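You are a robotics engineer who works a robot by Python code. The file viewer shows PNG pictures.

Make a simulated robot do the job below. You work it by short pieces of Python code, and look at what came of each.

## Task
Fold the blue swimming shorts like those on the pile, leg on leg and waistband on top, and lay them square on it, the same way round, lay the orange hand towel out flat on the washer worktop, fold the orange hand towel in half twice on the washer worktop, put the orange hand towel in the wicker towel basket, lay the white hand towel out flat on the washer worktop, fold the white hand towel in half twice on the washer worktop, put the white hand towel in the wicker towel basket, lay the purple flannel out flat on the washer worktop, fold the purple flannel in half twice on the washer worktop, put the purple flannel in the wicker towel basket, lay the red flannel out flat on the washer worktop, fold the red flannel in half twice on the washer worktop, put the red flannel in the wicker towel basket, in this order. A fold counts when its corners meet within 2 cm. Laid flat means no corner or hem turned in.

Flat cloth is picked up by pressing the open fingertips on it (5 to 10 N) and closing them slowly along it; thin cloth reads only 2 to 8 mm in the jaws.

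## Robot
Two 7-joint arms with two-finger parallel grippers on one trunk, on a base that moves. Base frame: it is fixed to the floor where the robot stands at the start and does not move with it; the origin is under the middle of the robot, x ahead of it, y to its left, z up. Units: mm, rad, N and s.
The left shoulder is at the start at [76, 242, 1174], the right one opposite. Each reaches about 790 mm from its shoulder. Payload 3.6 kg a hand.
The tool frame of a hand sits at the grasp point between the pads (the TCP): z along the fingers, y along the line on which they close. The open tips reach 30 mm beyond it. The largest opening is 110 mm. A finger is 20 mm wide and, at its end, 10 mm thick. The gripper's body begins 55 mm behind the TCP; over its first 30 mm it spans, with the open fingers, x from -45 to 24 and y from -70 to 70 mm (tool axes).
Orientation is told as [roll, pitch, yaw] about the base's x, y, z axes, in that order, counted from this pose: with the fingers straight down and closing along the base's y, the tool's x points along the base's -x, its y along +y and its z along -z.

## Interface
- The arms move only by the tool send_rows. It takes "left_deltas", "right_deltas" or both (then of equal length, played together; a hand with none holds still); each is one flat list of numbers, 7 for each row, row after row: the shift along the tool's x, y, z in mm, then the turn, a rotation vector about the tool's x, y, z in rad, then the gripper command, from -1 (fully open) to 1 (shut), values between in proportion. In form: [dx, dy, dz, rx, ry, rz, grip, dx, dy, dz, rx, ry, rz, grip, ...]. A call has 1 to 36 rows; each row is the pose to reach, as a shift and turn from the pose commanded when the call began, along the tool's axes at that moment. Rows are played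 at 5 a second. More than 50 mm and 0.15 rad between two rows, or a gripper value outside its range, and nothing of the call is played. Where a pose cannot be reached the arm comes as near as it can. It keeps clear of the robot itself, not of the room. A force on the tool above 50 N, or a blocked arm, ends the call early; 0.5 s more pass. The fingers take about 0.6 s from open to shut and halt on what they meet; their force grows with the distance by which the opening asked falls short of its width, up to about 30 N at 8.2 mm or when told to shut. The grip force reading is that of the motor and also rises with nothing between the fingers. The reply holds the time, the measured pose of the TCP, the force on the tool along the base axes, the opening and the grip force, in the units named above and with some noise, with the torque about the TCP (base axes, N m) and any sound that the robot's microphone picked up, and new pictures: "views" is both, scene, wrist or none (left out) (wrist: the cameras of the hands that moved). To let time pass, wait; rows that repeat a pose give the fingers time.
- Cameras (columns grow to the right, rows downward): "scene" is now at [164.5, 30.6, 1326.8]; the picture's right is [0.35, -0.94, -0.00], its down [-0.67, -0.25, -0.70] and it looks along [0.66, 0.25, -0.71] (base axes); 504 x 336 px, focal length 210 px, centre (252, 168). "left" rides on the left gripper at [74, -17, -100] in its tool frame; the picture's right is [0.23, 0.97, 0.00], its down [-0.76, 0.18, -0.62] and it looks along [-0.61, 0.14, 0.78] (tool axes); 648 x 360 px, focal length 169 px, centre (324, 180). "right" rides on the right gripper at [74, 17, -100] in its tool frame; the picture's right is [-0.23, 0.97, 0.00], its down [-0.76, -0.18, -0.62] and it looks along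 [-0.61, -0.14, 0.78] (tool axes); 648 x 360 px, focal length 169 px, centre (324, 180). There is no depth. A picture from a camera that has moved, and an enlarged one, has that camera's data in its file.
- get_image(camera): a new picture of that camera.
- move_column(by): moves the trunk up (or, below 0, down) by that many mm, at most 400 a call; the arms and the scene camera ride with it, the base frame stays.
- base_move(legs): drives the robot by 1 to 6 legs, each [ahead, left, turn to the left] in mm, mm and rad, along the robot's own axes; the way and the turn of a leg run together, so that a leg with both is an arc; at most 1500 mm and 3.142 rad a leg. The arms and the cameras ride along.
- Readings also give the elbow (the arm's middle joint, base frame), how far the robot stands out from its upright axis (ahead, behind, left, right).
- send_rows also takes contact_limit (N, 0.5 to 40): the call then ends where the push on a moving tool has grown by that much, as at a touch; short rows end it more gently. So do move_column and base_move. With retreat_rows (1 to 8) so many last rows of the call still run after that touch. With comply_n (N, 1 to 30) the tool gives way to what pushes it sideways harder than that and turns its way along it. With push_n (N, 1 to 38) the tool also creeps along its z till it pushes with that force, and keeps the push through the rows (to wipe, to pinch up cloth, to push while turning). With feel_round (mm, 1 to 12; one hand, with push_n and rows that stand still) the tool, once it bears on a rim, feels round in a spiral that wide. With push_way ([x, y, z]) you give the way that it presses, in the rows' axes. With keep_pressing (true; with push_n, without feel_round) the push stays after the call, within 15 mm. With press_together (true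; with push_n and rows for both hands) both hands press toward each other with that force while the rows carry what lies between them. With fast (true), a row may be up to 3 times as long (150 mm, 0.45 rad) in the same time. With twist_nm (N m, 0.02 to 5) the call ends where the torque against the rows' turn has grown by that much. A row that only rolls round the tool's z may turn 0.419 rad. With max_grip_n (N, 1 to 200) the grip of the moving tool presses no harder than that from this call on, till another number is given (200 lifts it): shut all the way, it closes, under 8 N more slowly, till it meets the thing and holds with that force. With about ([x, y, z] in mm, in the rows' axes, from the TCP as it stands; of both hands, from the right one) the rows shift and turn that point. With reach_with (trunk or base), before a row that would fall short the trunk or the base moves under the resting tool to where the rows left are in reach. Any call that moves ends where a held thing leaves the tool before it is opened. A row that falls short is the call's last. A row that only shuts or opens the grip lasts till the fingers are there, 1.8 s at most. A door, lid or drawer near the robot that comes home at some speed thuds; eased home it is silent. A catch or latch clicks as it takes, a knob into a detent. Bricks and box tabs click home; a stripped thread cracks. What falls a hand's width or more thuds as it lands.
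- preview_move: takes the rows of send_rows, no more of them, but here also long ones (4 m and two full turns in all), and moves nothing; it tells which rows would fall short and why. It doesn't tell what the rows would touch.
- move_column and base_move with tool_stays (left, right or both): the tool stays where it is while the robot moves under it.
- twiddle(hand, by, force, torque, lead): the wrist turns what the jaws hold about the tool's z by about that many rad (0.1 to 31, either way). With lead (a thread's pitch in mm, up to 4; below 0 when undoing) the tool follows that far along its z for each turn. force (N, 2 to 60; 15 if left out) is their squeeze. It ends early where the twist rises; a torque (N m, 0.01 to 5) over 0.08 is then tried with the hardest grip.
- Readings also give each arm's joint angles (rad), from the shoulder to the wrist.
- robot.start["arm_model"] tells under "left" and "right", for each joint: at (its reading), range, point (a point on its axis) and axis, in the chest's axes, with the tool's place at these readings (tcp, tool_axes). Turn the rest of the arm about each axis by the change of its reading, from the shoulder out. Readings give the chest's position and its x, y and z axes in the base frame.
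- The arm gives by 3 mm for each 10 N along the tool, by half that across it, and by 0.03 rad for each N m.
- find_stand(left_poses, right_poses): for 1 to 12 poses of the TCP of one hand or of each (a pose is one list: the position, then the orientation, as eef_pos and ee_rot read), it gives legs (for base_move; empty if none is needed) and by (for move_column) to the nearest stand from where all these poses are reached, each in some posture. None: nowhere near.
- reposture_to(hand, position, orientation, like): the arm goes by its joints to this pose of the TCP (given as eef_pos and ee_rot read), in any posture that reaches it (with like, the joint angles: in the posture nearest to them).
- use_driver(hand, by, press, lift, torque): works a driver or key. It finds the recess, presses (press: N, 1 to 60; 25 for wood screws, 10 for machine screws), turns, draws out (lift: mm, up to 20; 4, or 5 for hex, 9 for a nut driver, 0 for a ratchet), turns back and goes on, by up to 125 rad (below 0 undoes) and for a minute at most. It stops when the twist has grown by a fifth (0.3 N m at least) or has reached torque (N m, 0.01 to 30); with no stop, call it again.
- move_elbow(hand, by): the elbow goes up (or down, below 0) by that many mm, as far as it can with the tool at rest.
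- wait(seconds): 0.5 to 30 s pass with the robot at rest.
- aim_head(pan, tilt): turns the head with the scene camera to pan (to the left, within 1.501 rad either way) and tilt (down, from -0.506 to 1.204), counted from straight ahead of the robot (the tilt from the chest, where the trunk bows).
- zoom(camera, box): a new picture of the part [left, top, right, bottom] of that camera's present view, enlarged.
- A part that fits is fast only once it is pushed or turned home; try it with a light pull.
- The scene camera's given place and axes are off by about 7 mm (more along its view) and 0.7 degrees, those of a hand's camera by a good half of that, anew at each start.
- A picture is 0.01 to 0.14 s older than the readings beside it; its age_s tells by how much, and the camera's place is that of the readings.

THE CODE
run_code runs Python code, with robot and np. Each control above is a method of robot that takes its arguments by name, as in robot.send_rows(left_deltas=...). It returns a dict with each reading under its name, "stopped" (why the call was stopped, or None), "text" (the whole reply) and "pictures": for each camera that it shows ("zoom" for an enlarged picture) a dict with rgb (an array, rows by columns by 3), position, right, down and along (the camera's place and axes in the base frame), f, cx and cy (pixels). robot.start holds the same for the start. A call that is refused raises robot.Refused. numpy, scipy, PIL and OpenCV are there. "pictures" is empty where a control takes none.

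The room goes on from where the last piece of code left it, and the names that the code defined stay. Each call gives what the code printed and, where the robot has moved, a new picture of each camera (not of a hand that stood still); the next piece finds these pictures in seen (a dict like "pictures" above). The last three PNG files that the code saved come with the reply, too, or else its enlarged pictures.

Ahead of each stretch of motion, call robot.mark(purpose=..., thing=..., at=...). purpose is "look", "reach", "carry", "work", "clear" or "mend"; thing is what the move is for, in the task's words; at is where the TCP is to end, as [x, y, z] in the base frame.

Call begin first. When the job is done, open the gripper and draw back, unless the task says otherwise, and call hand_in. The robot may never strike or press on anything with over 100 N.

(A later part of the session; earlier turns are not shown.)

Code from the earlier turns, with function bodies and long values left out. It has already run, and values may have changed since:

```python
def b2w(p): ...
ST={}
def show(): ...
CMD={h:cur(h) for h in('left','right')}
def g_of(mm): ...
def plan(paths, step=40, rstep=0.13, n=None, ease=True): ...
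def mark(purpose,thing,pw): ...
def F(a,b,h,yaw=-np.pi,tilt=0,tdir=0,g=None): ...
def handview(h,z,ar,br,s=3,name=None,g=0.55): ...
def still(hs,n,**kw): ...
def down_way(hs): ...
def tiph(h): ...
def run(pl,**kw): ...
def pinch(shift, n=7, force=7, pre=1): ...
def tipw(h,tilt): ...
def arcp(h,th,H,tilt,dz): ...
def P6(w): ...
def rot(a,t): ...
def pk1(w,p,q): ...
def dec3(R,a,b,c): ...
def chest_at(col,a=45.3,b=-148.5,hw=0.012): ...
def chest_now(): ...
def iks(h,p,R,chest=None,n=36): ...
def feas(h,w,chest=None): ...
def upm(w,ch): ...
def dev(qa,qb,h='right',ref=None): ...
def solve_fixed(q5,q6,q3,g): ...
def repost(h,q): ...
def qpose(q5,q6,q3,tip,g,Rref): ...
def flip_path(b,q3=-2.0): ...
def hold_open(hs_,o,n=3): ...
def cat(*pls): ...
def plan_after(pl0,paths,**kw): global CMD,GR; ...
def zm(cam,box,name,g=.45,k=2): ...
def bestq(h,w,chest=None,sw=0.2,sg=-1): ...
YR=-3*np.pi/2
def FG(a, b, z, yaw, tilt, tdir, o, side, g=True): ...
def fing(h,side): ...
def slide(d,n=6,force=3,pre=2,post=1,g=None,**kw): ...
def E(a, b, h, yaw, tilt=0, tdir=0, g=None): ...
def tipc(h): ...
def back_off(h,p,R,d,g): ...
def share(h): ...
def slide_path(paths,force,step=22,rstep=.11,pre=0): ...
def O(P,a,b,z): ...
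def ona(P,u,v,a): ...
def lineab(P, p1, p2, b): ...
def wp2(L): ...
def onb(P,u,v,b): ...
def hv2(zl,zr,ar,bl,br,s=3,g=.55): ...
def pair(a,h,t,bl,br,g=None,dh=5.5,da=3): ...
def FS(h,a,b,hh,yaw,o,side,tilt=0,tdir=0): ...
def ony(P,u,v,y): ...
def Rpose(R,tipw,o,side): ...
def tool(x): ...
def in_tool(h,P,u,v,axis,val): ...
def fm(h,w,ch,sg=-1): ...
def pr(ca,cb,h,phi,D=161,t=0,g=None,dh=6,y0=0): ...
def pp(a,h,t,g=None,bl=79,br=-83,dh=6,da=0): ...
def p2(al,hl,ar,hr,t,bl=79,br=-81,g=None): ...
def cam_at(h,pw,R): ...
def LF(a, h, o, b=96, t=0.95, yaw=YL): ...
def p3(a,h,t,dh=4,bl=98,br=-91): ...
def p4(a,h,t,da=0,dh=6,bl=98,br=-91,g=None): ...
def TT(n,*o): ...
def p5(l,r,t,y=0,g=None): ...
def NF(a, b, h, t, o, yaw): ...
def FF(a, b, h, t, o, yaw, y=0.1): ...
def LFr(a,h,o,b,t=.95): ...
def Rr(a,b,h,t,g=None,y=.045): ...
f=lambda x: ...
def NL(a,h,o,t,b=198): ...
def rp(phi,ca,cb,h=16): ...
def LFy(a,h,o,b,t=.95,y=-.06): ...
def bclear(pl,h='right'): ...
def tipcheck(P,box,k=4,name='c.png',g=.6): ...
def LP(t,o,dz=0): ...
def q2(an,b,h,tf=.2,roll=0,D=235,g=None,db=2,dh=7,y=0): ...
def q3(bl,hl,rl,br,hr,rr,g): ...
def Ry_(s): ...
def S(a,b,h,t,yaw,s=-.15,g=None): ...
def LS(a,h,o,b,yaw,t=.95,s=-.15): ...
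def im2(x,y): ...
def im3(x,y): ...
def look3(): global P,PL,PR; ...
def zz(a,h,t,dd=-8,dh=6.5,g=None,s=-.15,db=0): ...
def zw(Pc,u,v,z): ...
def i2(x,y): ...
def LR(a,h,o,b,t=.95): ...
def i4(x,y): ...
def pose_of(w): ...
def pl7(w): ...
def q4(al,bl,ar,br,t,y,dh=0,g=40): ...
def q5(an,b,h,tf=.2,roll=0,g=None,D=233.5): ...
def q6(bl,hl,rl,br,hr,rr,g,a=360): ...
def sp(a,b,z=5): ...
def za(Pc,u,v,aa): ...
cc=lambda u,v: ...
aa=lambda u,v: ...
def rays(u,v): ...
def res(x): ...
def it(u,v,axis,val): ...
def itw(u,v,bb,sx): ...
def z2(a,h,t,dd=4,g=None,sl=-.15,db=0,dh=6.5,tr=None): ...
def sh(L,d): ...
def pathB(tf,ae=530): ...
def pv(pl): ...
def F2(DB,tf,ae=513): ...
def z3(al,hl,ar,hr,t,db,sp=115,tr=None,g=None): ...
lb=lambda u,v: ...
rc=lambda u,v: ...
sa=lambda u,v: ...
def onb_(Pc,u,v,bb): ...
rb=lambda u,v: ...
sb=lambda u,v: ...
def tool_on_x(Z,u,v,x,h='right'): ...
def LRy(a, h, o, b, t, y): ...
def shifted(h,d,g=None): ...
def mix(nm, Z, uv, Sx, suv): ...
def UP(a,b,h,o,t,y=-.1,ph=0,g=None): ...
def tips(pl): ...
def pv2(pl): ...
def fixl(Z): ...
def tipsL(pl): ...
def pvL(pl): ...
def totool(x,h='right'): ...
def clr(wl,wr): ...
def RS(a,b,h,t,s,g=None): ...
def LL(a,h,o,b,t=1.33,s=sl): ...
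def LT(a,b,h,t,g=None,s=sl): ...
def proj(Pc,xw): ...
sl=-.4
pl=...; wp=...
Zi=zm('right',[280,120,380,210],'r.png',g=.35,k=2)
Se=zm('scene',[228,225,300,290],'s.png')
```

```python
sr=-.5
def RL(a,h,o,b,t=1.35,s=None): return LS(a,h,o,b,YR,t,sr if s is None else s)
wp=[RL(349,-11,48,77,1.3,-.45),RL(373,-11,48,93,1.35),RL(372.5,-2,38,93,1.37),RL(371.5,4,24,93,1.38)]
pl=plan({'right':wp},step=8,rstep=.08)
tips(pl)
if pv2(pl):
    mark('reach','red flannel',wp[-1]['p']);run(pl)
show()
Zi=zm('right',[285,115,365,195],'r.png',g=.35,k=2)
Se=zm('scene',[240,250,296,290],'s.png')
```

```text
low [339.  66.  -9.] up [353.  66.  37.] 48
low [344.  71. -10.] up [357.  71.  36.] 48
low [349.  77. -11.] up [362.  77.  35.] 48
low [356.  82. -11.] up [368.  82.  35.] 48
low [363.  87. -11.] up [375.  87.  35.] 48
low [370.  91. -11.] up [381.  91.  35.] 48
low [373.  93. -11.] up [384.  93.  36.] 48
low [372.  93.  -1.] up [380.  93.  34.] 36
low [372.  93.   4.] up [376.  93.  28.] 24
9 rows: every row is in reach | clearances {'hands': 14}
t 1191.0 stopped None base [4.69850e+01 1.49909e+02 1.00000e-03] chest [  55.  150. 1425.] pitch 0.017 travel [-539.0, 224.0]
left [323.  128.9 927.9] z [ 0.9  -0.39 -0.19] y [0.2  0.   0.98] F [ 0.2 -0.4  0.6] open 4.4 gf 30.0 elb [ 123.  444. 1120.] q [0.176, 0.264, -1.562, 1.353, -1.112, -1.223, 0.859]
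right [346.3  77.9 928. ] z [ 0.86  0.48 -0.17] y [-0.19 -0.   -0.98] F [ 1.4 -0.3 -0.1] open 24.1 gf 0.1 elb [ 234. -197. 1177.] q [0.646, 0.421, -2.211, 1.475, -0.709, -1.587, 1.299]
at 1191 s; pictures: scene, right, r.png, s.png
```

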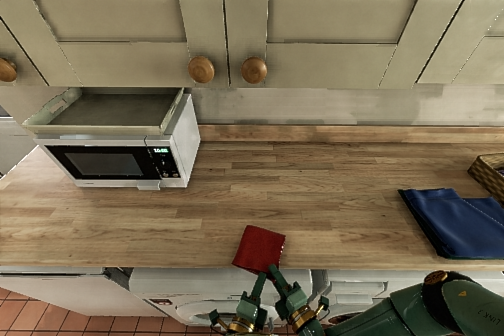

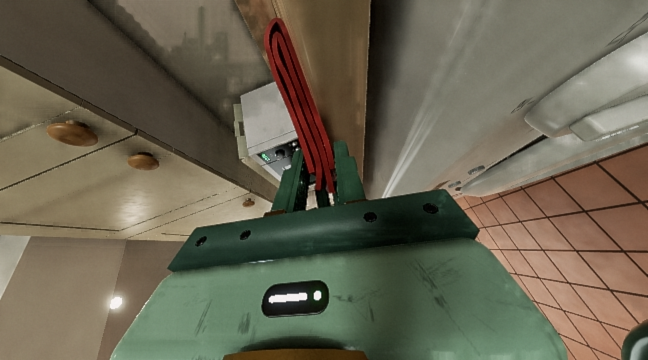

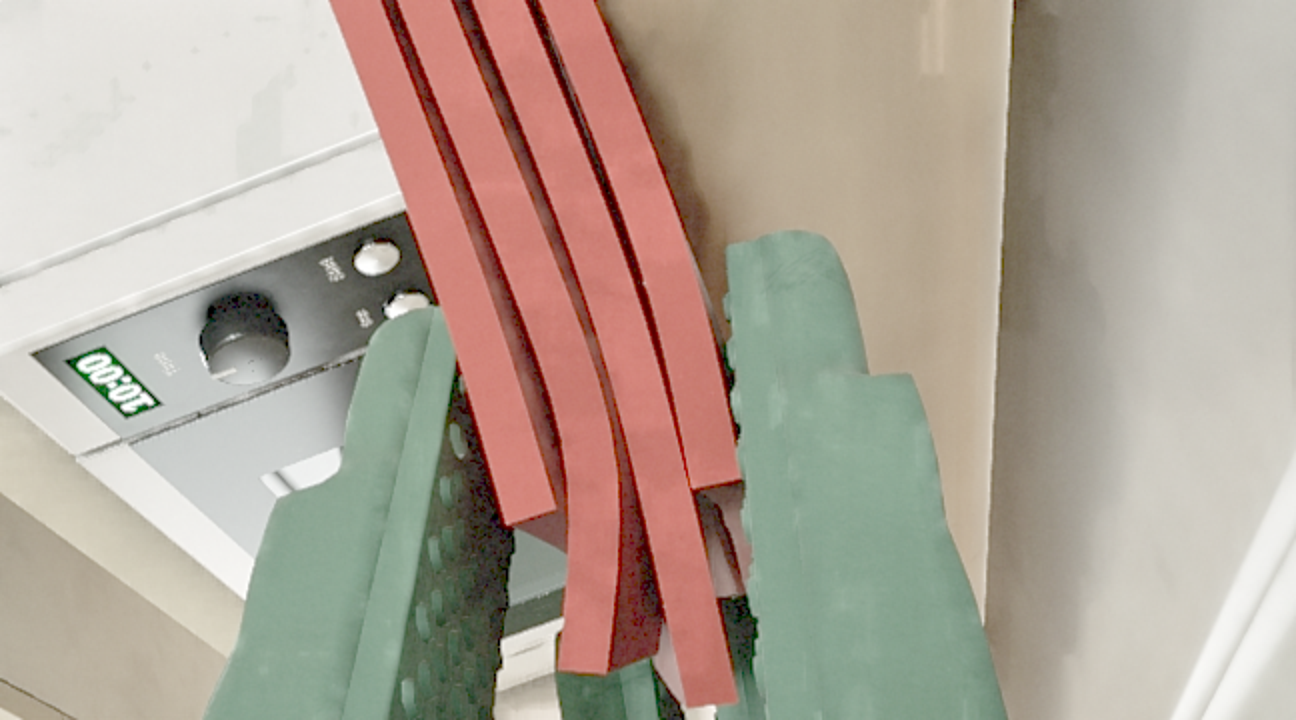

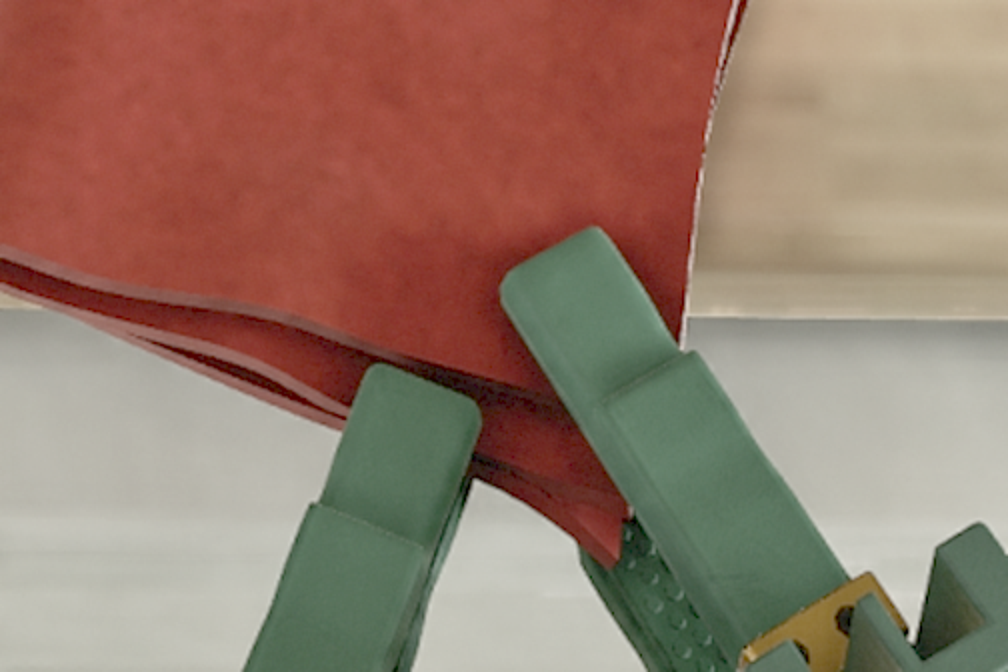

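```python
def offs(Z,U,xs):
    P={n:tool_on_x(Z,*U[n],xs[n]) for n in U}
    print(P);return P
for n,uv in dict(OU=(530,519),IU=(585,670),T=(712,703),B=(716,485)).items(): print(n,[onb_(Zi,*uv,b) for b in (75,80,85)])
wp=[LT(359,113,14,1.37,None,sl)]
pl=plan({'left':wp},step=3,rstep=.08)
if pvL(pl):
    mark('work','red flannel',wp[-1]['p']);run(pl)
print(b2w(ST['left_ft_force']).round(1),b2w(ST['right_ft_force']).round(1),tipc('left'))
Zi=zm('right',[285,115,365,195],'r.png',g=.35,k=2)
Se=zm('scene',[240,250,296,290],'s.png')
```

```text
OU [array([351.9,  75. ,  27.4]), array([354.6,  80. ,  28. ]), array([357.3,  85. ,  28.7])]
IU [array([337.6,  75. ,  26.8]), array([339.7,  80. ,  27.4]), array([341.7,  85. ,  28. ])]
T [array([331.4,  75. ,  18.2]), array([333.2,  80. ,  18.4]), array([335. ,  85. ,  18.7])]
B [array([348.8,  75. ,  12.1]), array([351.4,  80. ,  12. ]), array([354.,  85.,  12.])]
5 rows: every row is in reach | clearances {'hands': 7}
[-0.1 -0.1  0.4] [ 1.5 -0.4 -0.1] [358.5 112.9  13.4]
at 1192 s; pictures: scene, left, r.png, s.png
```

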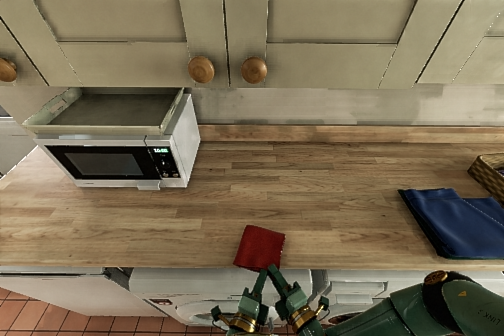

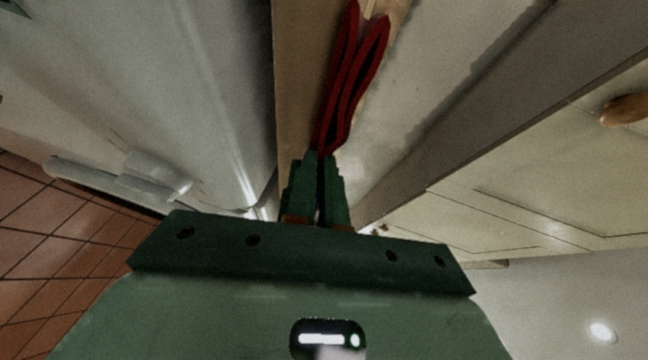

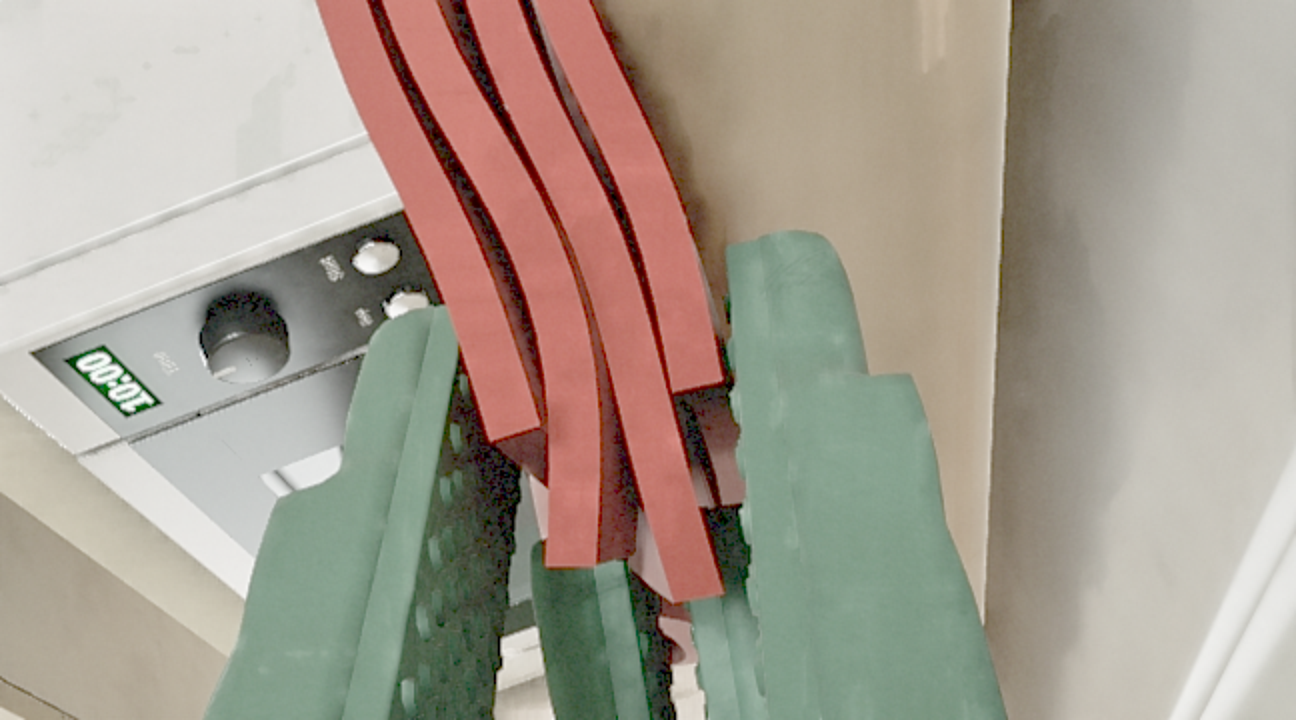

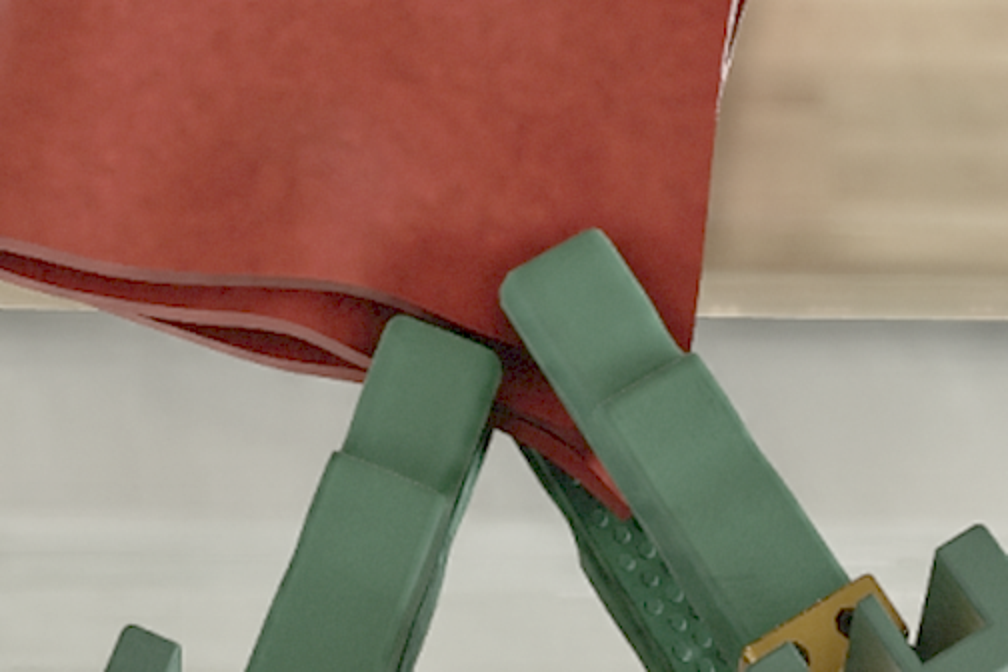

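```python
pl=plan({'left':[LT(349,118.5,14.5,1.37,None,sl)]},step=3,rstep=.08)
if pvL(pl): run(pl)
Za=zm('right',[285,115,365,195],'r0.png',g=.35,k=2)
pl=plan({'right':[RL(371.8,6.5,19,93,1.38)]},step=3);pl['right']+=[pl['right'][-1]]
if pv2(pl): run(pl)
print(ST['right_opening'],ST['right_finger_force'])
Zi=zm('right',[285,115,365,195],'r.png',g=.35,k=2)
Se=zm('scene',[240,250,296,290],'s.png')
```

```text
6 rows: every row is in reach | clearances {'hands': 8}
3 rows: every row is in reach | clearances {'hands': 16}
18.5 1.2
at 1195 s; pictures: scene, right, left, r0.png, r.png, s.png
```

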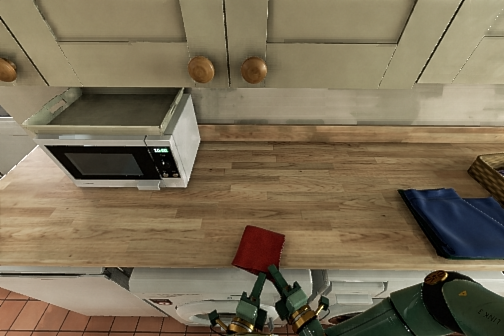

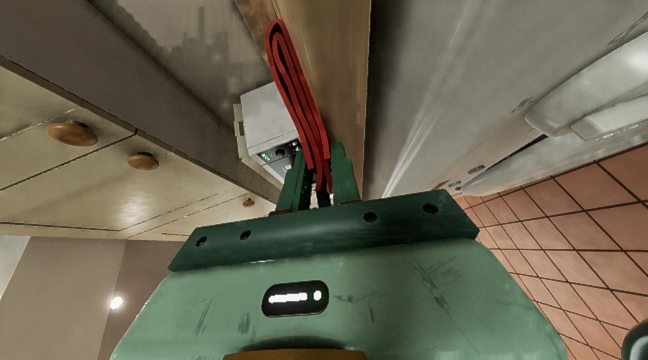

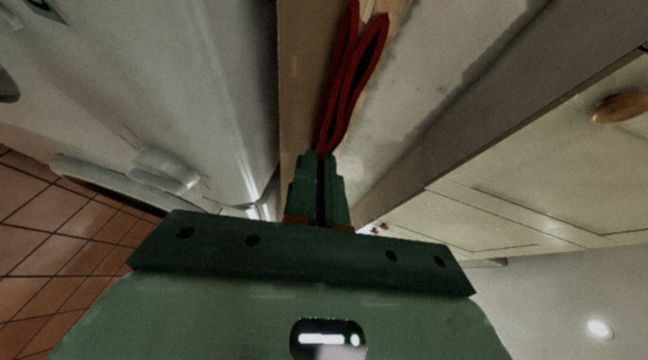

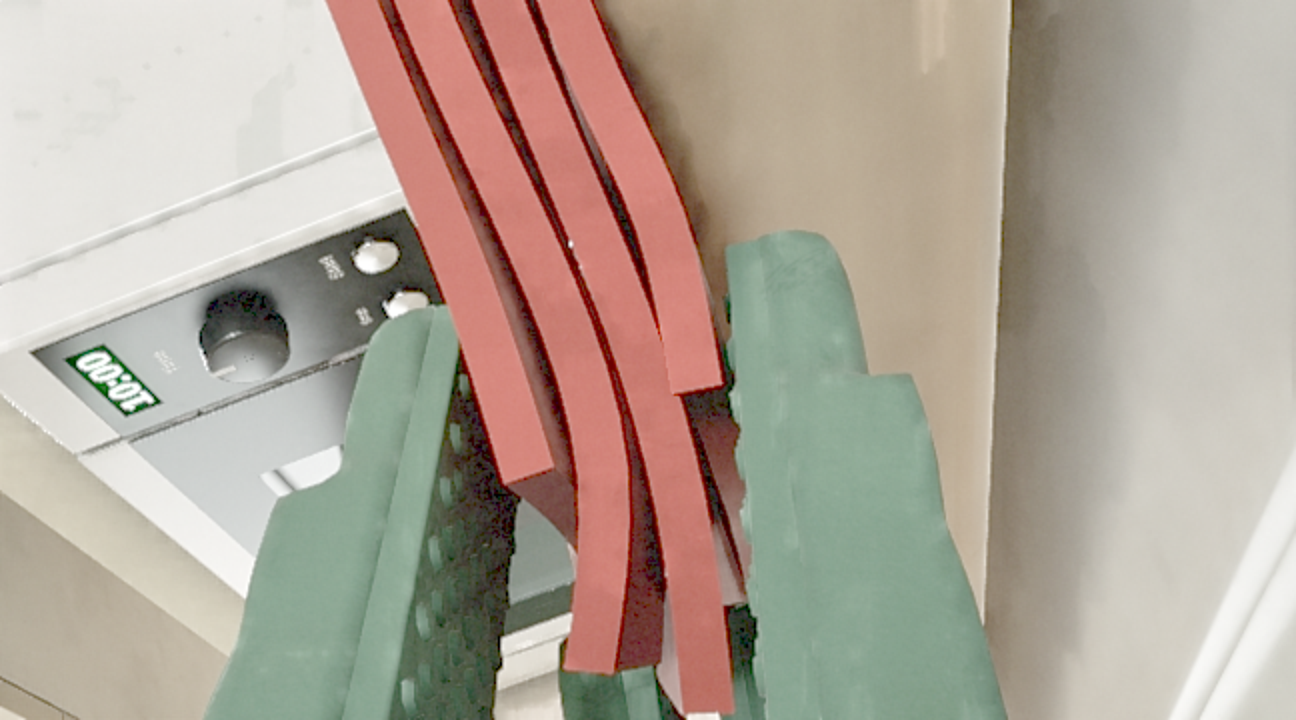

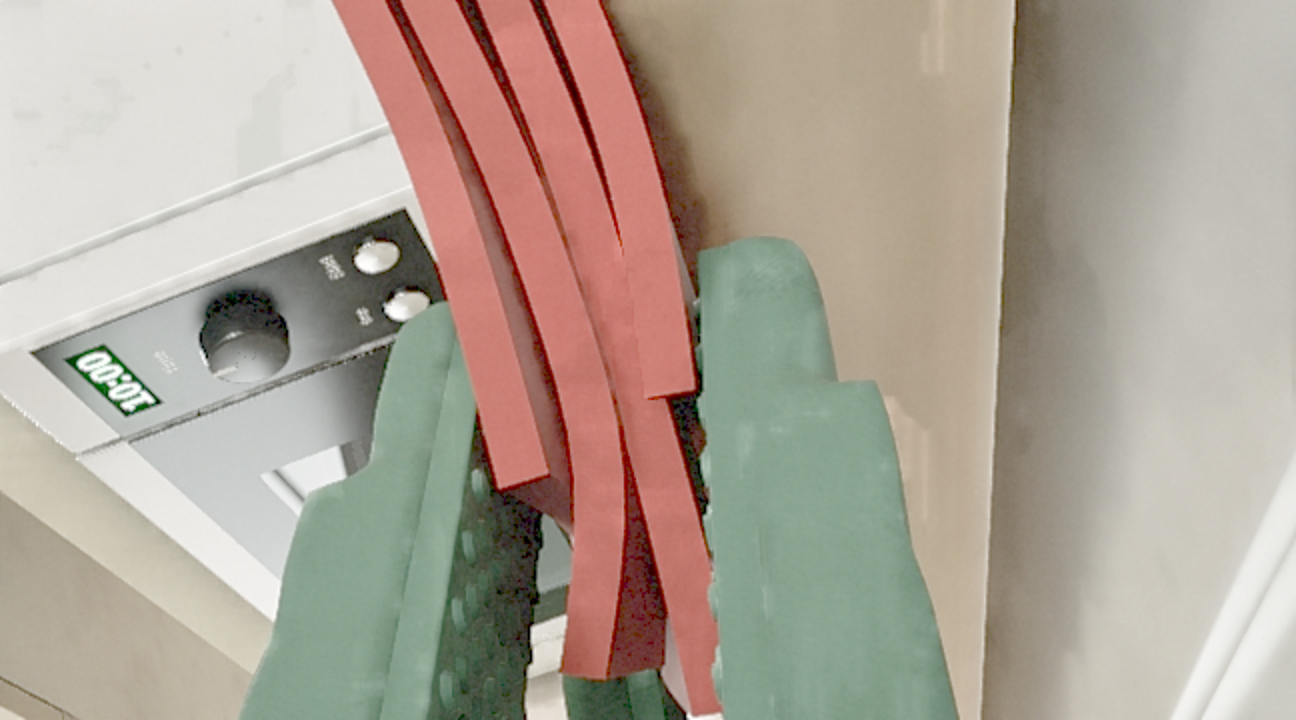

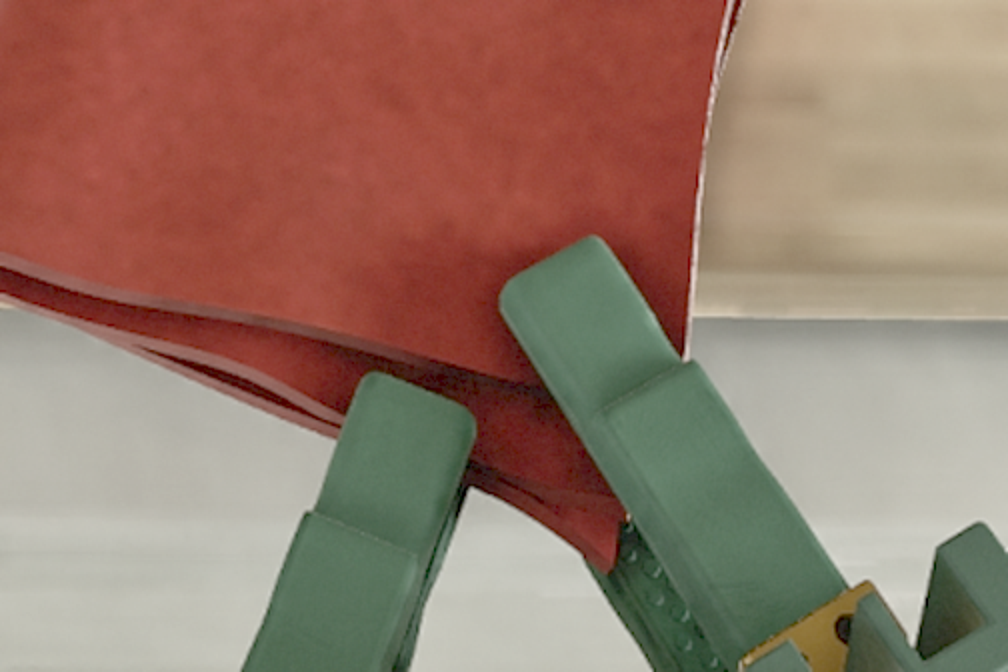

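```python
pl=plan({'right':[RL(370,-4,38,93,1.38)]},step=3);pl['right']+=[pl['right'][-1]]
if pv2(pl):
    mark('mend','red flannel',RL(371.8,6.5,19,93,1.38)['p']);run(pl)
Za=zm('right',[285,115,365,195],'r0.png',g=.35,k=2)
```

```text
3 rows: every row is in reach | clearances {'hands': 16}
at 1196 s; pictures: scene, right, r0.png
```

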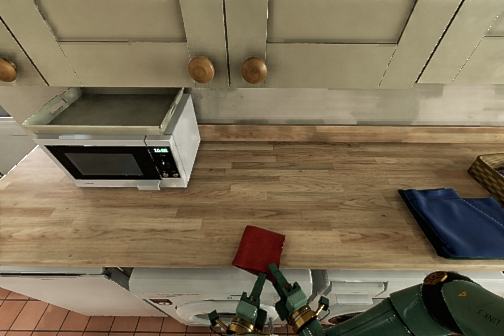

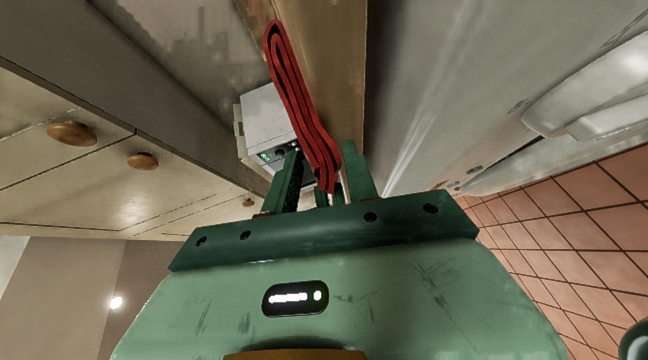

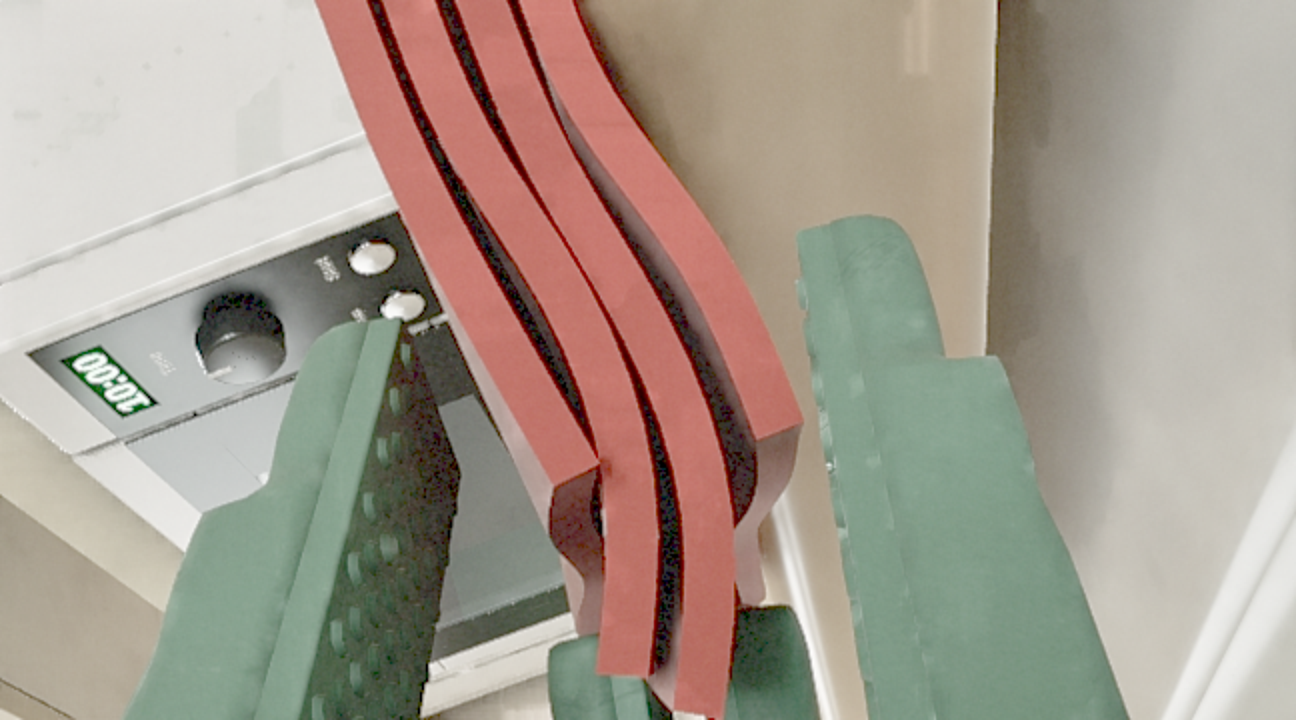

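```python
for n,uv,b in (('OU',(576,474),74.5),('IU',(624,674),83),('T',(699,715),85.5),('B',(779,432),76)): print(n,onb_(Za,*uv,b))
print('before: OU 354.5/21  IU 340.1/22.7  T 336.2/17.6  B 351.5/3.5 ; left pinch then 350.8, now',tipc('left'))
Rf=zm('right',[250,10,330,100],'rf.png',g=.35,k=1.5)
```

```text
OU [354.   74.5  21. ]
IU [339.2  83.   23.3]
T [334.3  85.5  18.6]
B [351.7  76.    4.1]
before: OU 354.5/21  IU 340.1/22.7  T 336.2/17.6  B 351.5/3.5 ; left pinch then 350.8, now [348.8 118.1  14.1]
at 1196 s; pictures: rf.png
```

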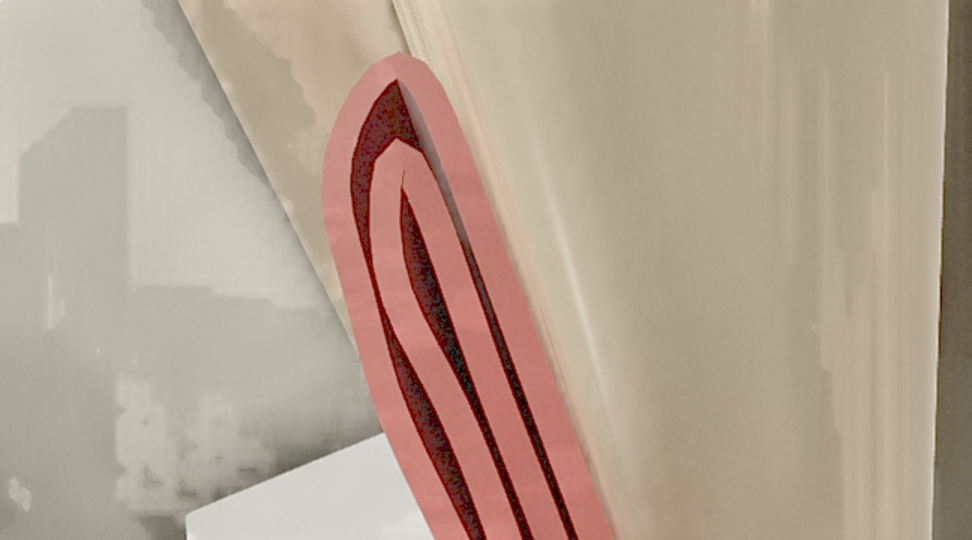

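```python
pl=plan({'right':[RL(371,1,30,93,1.38),RL(370.5,5,22,93,1.38)]},step=2.5);pl['right']+=[pl['right'][-1]]
if pv2(pl):
    mark('reach','red flannel',RL(370.5,5,22,93,1.38)['p']);run(pl)
print(ST['right_opening'],ST['right_finger_force'])
wp=[LT(349,118.5,14,1.37,24,sl),LT(341,121.8,15,1.38,26,sl),LT(333,125,15.5,1.4,20,sl),LT(333,125,15.5,1.42,0,sl)]
pl=plan({'left':wp},step=5,rstep=.08);pl['left']=[(CMD['left'][0],CMD['left'][1],g_of(24))]+pl['left']+[pl['left'][-1]]
tipsL(pl)
if pvL(pl):
    mark('work','red flannel',LT(349,118,15,1.42,0,sl)['p']);run(pl)
Zi=zm('right',[285,125,365,205],'r.png',g=.35,k=2)
Se=zm('scene',[240,250,296,290],'s.png')
Zl=zm('left',[280,110,370,190],'l.png',g=.4,k=2)
```

```text
4 rows: every row is in reach | clearances {'hands': 15}
21.7 0.1
low [347. 119.   3.] up [351. 118.  26.] 24
low [346. 119.   2.] up [351. 119.  26.] 24
low [342. 120.   2.] up [347. 120.  27.] 25
low [337. 122.   3.] up [342. 122.  27.] 25
low [333. 124.   4.] up [337. 124.  26.] 22
low [331. 125.   6.] up [335. 125.  25.] 20
low [333. 125.  16.] up [333. 125.  16.] 0
low [333. 125.  16.] up [333. 125.  16.] 0
8 rows: every row is in reach | clearances {'hands': 15}
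at 1199 s; pictures: scene, right, left, r.png, s.png, l.png
```

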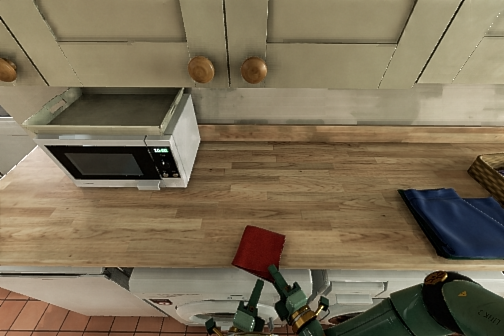

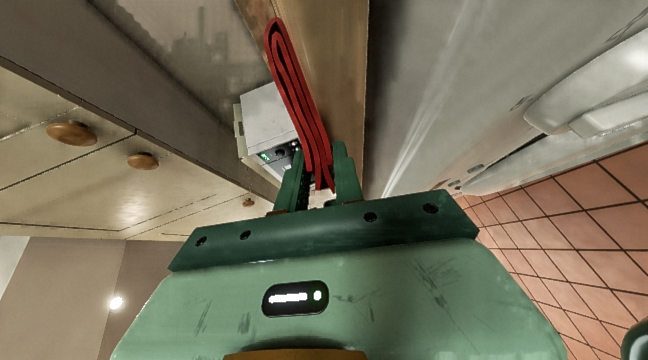

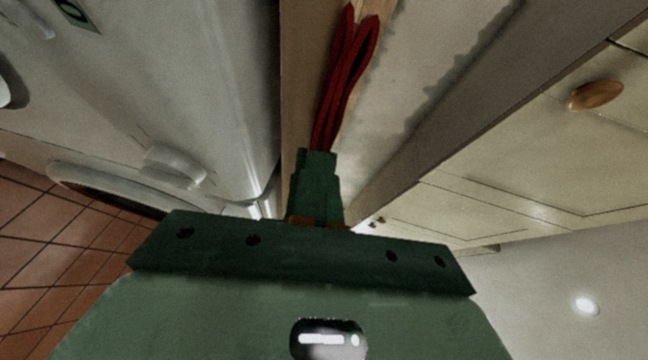

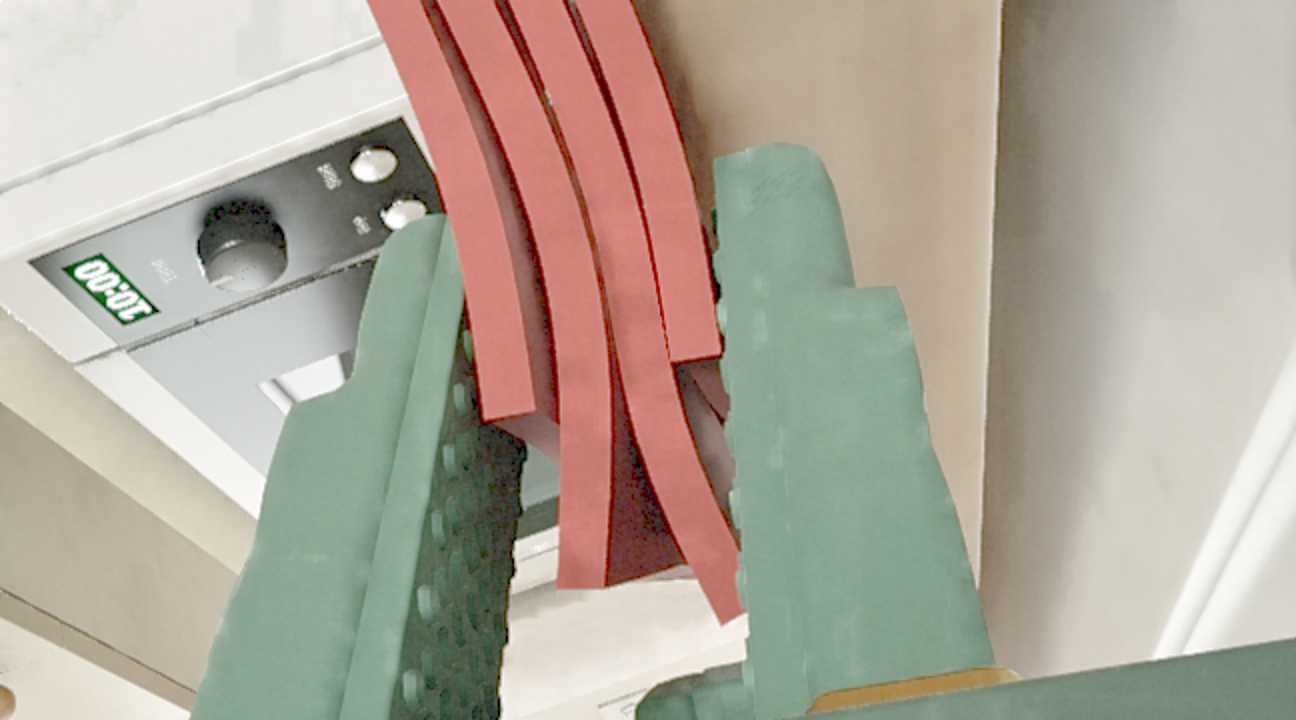

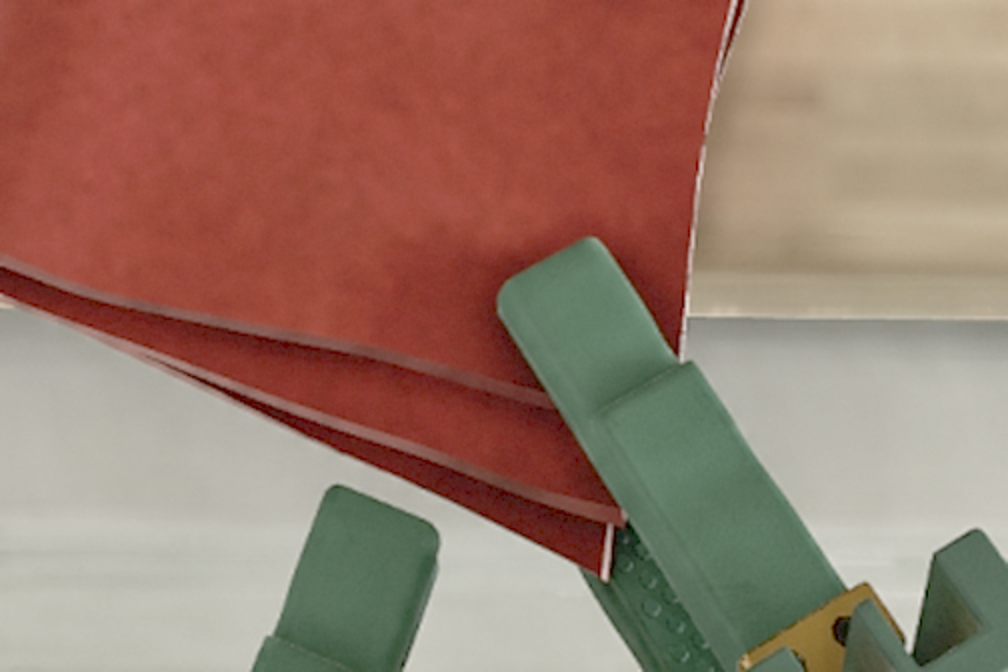

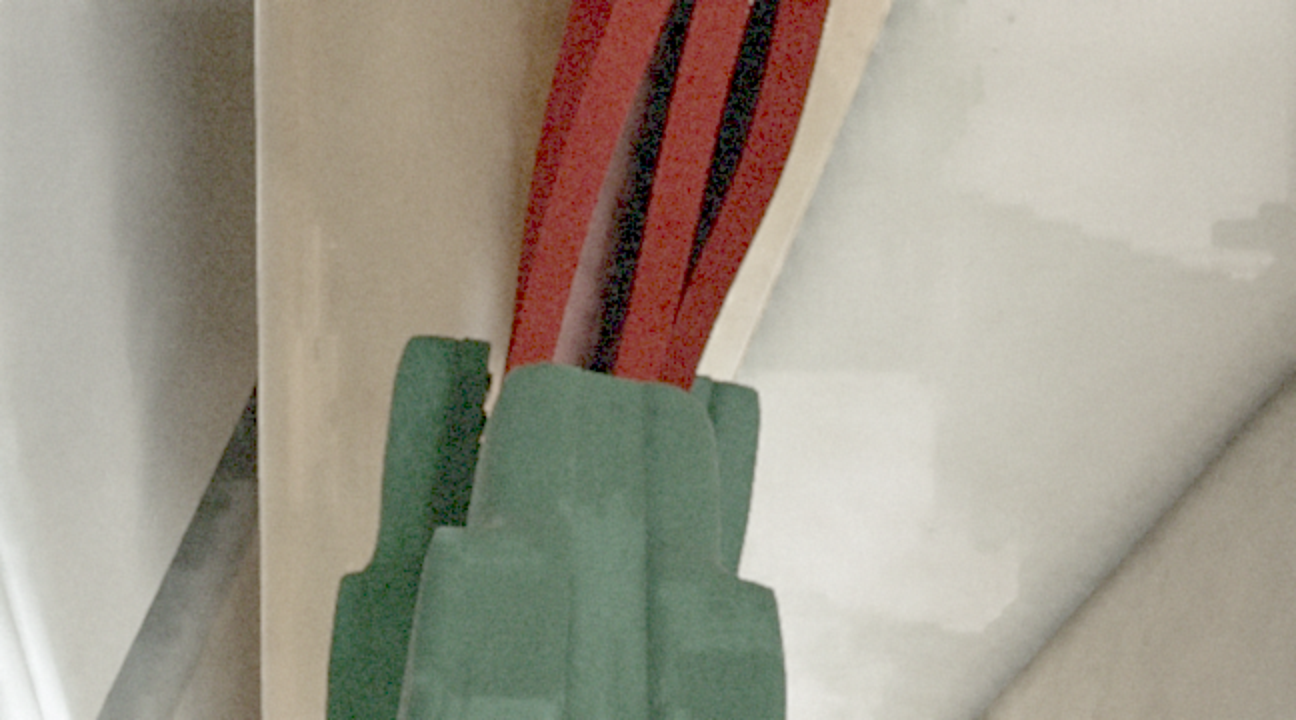

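```python
print(zw(Se,450,502,6),zw(Se,450,465,17),zw(Se,450,380,24))
wp=[LT(333,117,12,1.42,0,sl),LT(339,113,12,1.42,0,sl),LT(346,110,12.5,1.42,0,sl)]
pl=plan({'left':wp},step=3.5,rstep=.08)
if pvL(pl): run(pl)
print(b2w(ST['left_ft_force']).round(1),b2w(ST['right_ft_force']).round(1),tipc('left'))
Zi=zm('right',[285,125,365,205],'r.png',g=.35,k=2)
Se=zm('scene',[240,250,296,290],'s.png')
Zl=zm('left',[280,110,370,190],'l.png',g=.4,k=2)
```

```text
[345.2 113.8   6. ] [347.8 114.1  17. ] [359.2 114.   24. ]
9 rows: every row is in reach | clearances {'hands': 10}
[-0.3 -0.   0.1] [ 1.6 -0.6  0.2] [345.6 110.1  11.6]
at 1202 s; pictures: scene, left, r.png, s.png, l.png
```

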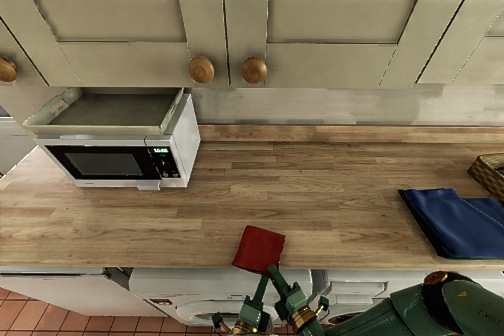

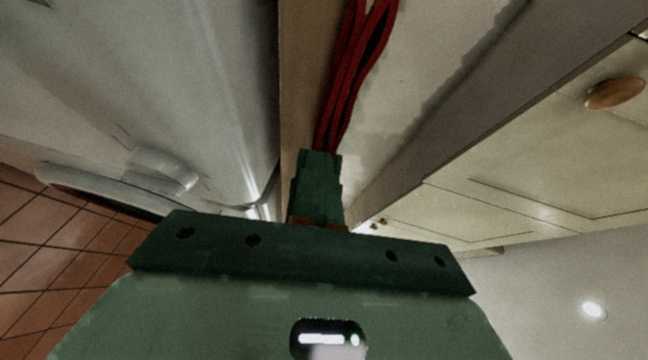

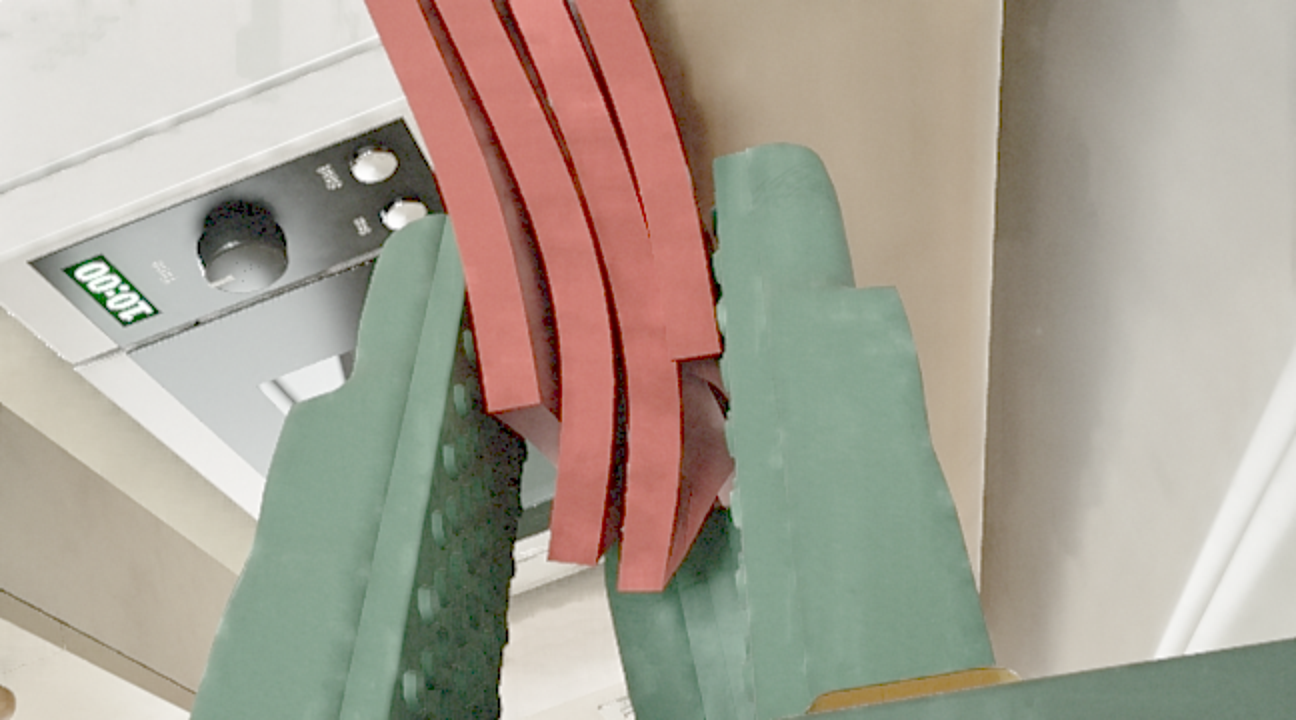

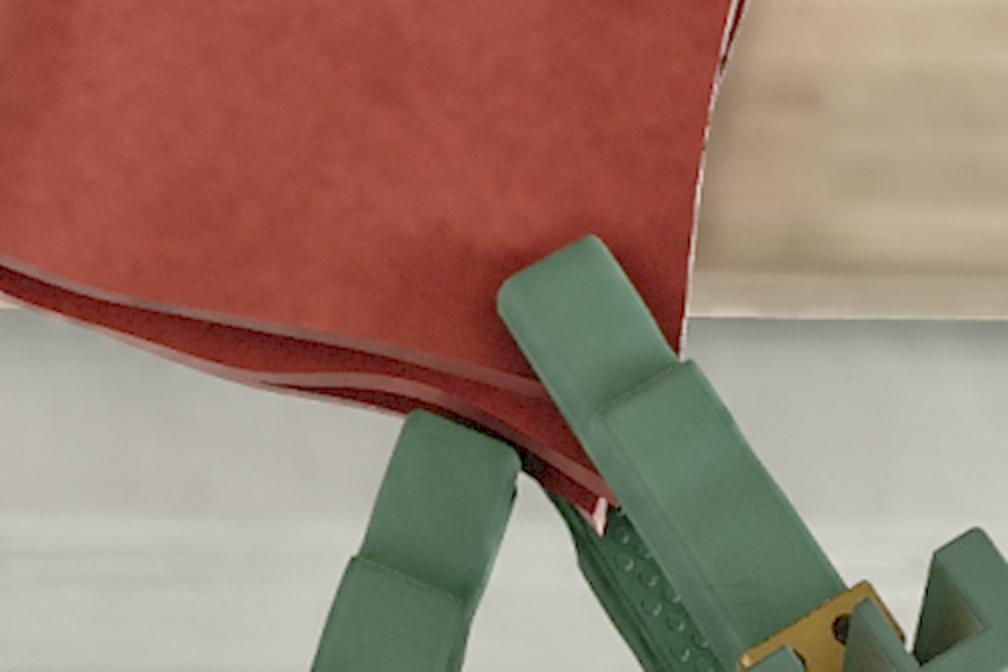

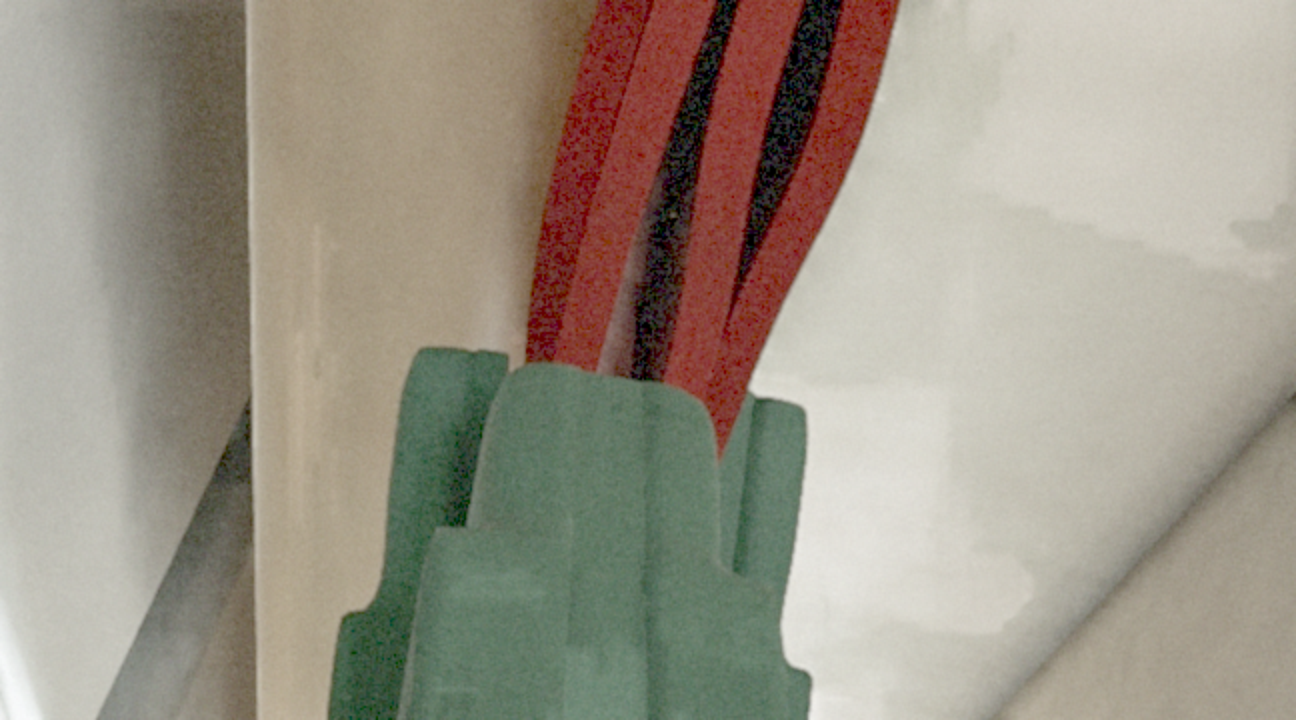

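```python
wp=[RL(370.5,9,14,93,1.38),RL(370.5,11,10,93,1.38)];wp[-1]['g']=g_of(0)
pl=plan({'right':wp},step=2);pl['right']+=[pl['right'][-1]]*2
if pv2(pl):
    mark('reach','red flannel',wp[-1]['p']);run(pl)
print(ST['right_opening'],ST['right_finger_force'])
wp=[LT(332,122,16,1.38,4,sl),LT(322,160,40,1.2,20,sl),LT(328,215,62,.98,40,sl)]
pl=plan({'left':wp},step=18,rstep=.1)
if pvL(pl):
    mark('clear','red flannel',wp[-1]['p']);run(pl)
Zi=zm('right',[285,125,365,205],'r.png',g=.35,k=2)
Se=zm('scene',[240,250,296,290],'s.png')
Zl=zm('left',[270,110,370,210],'l.png',g=.4,k=2)
```

```text
5 rows: every row is in reach | clearances {'hands': 10}
9.8 30.0
9 rows: every row is in reach | clearances {'hands': 19}
at 1206 s; pictures: scene, right, left, r.png, s.png, l.png
```

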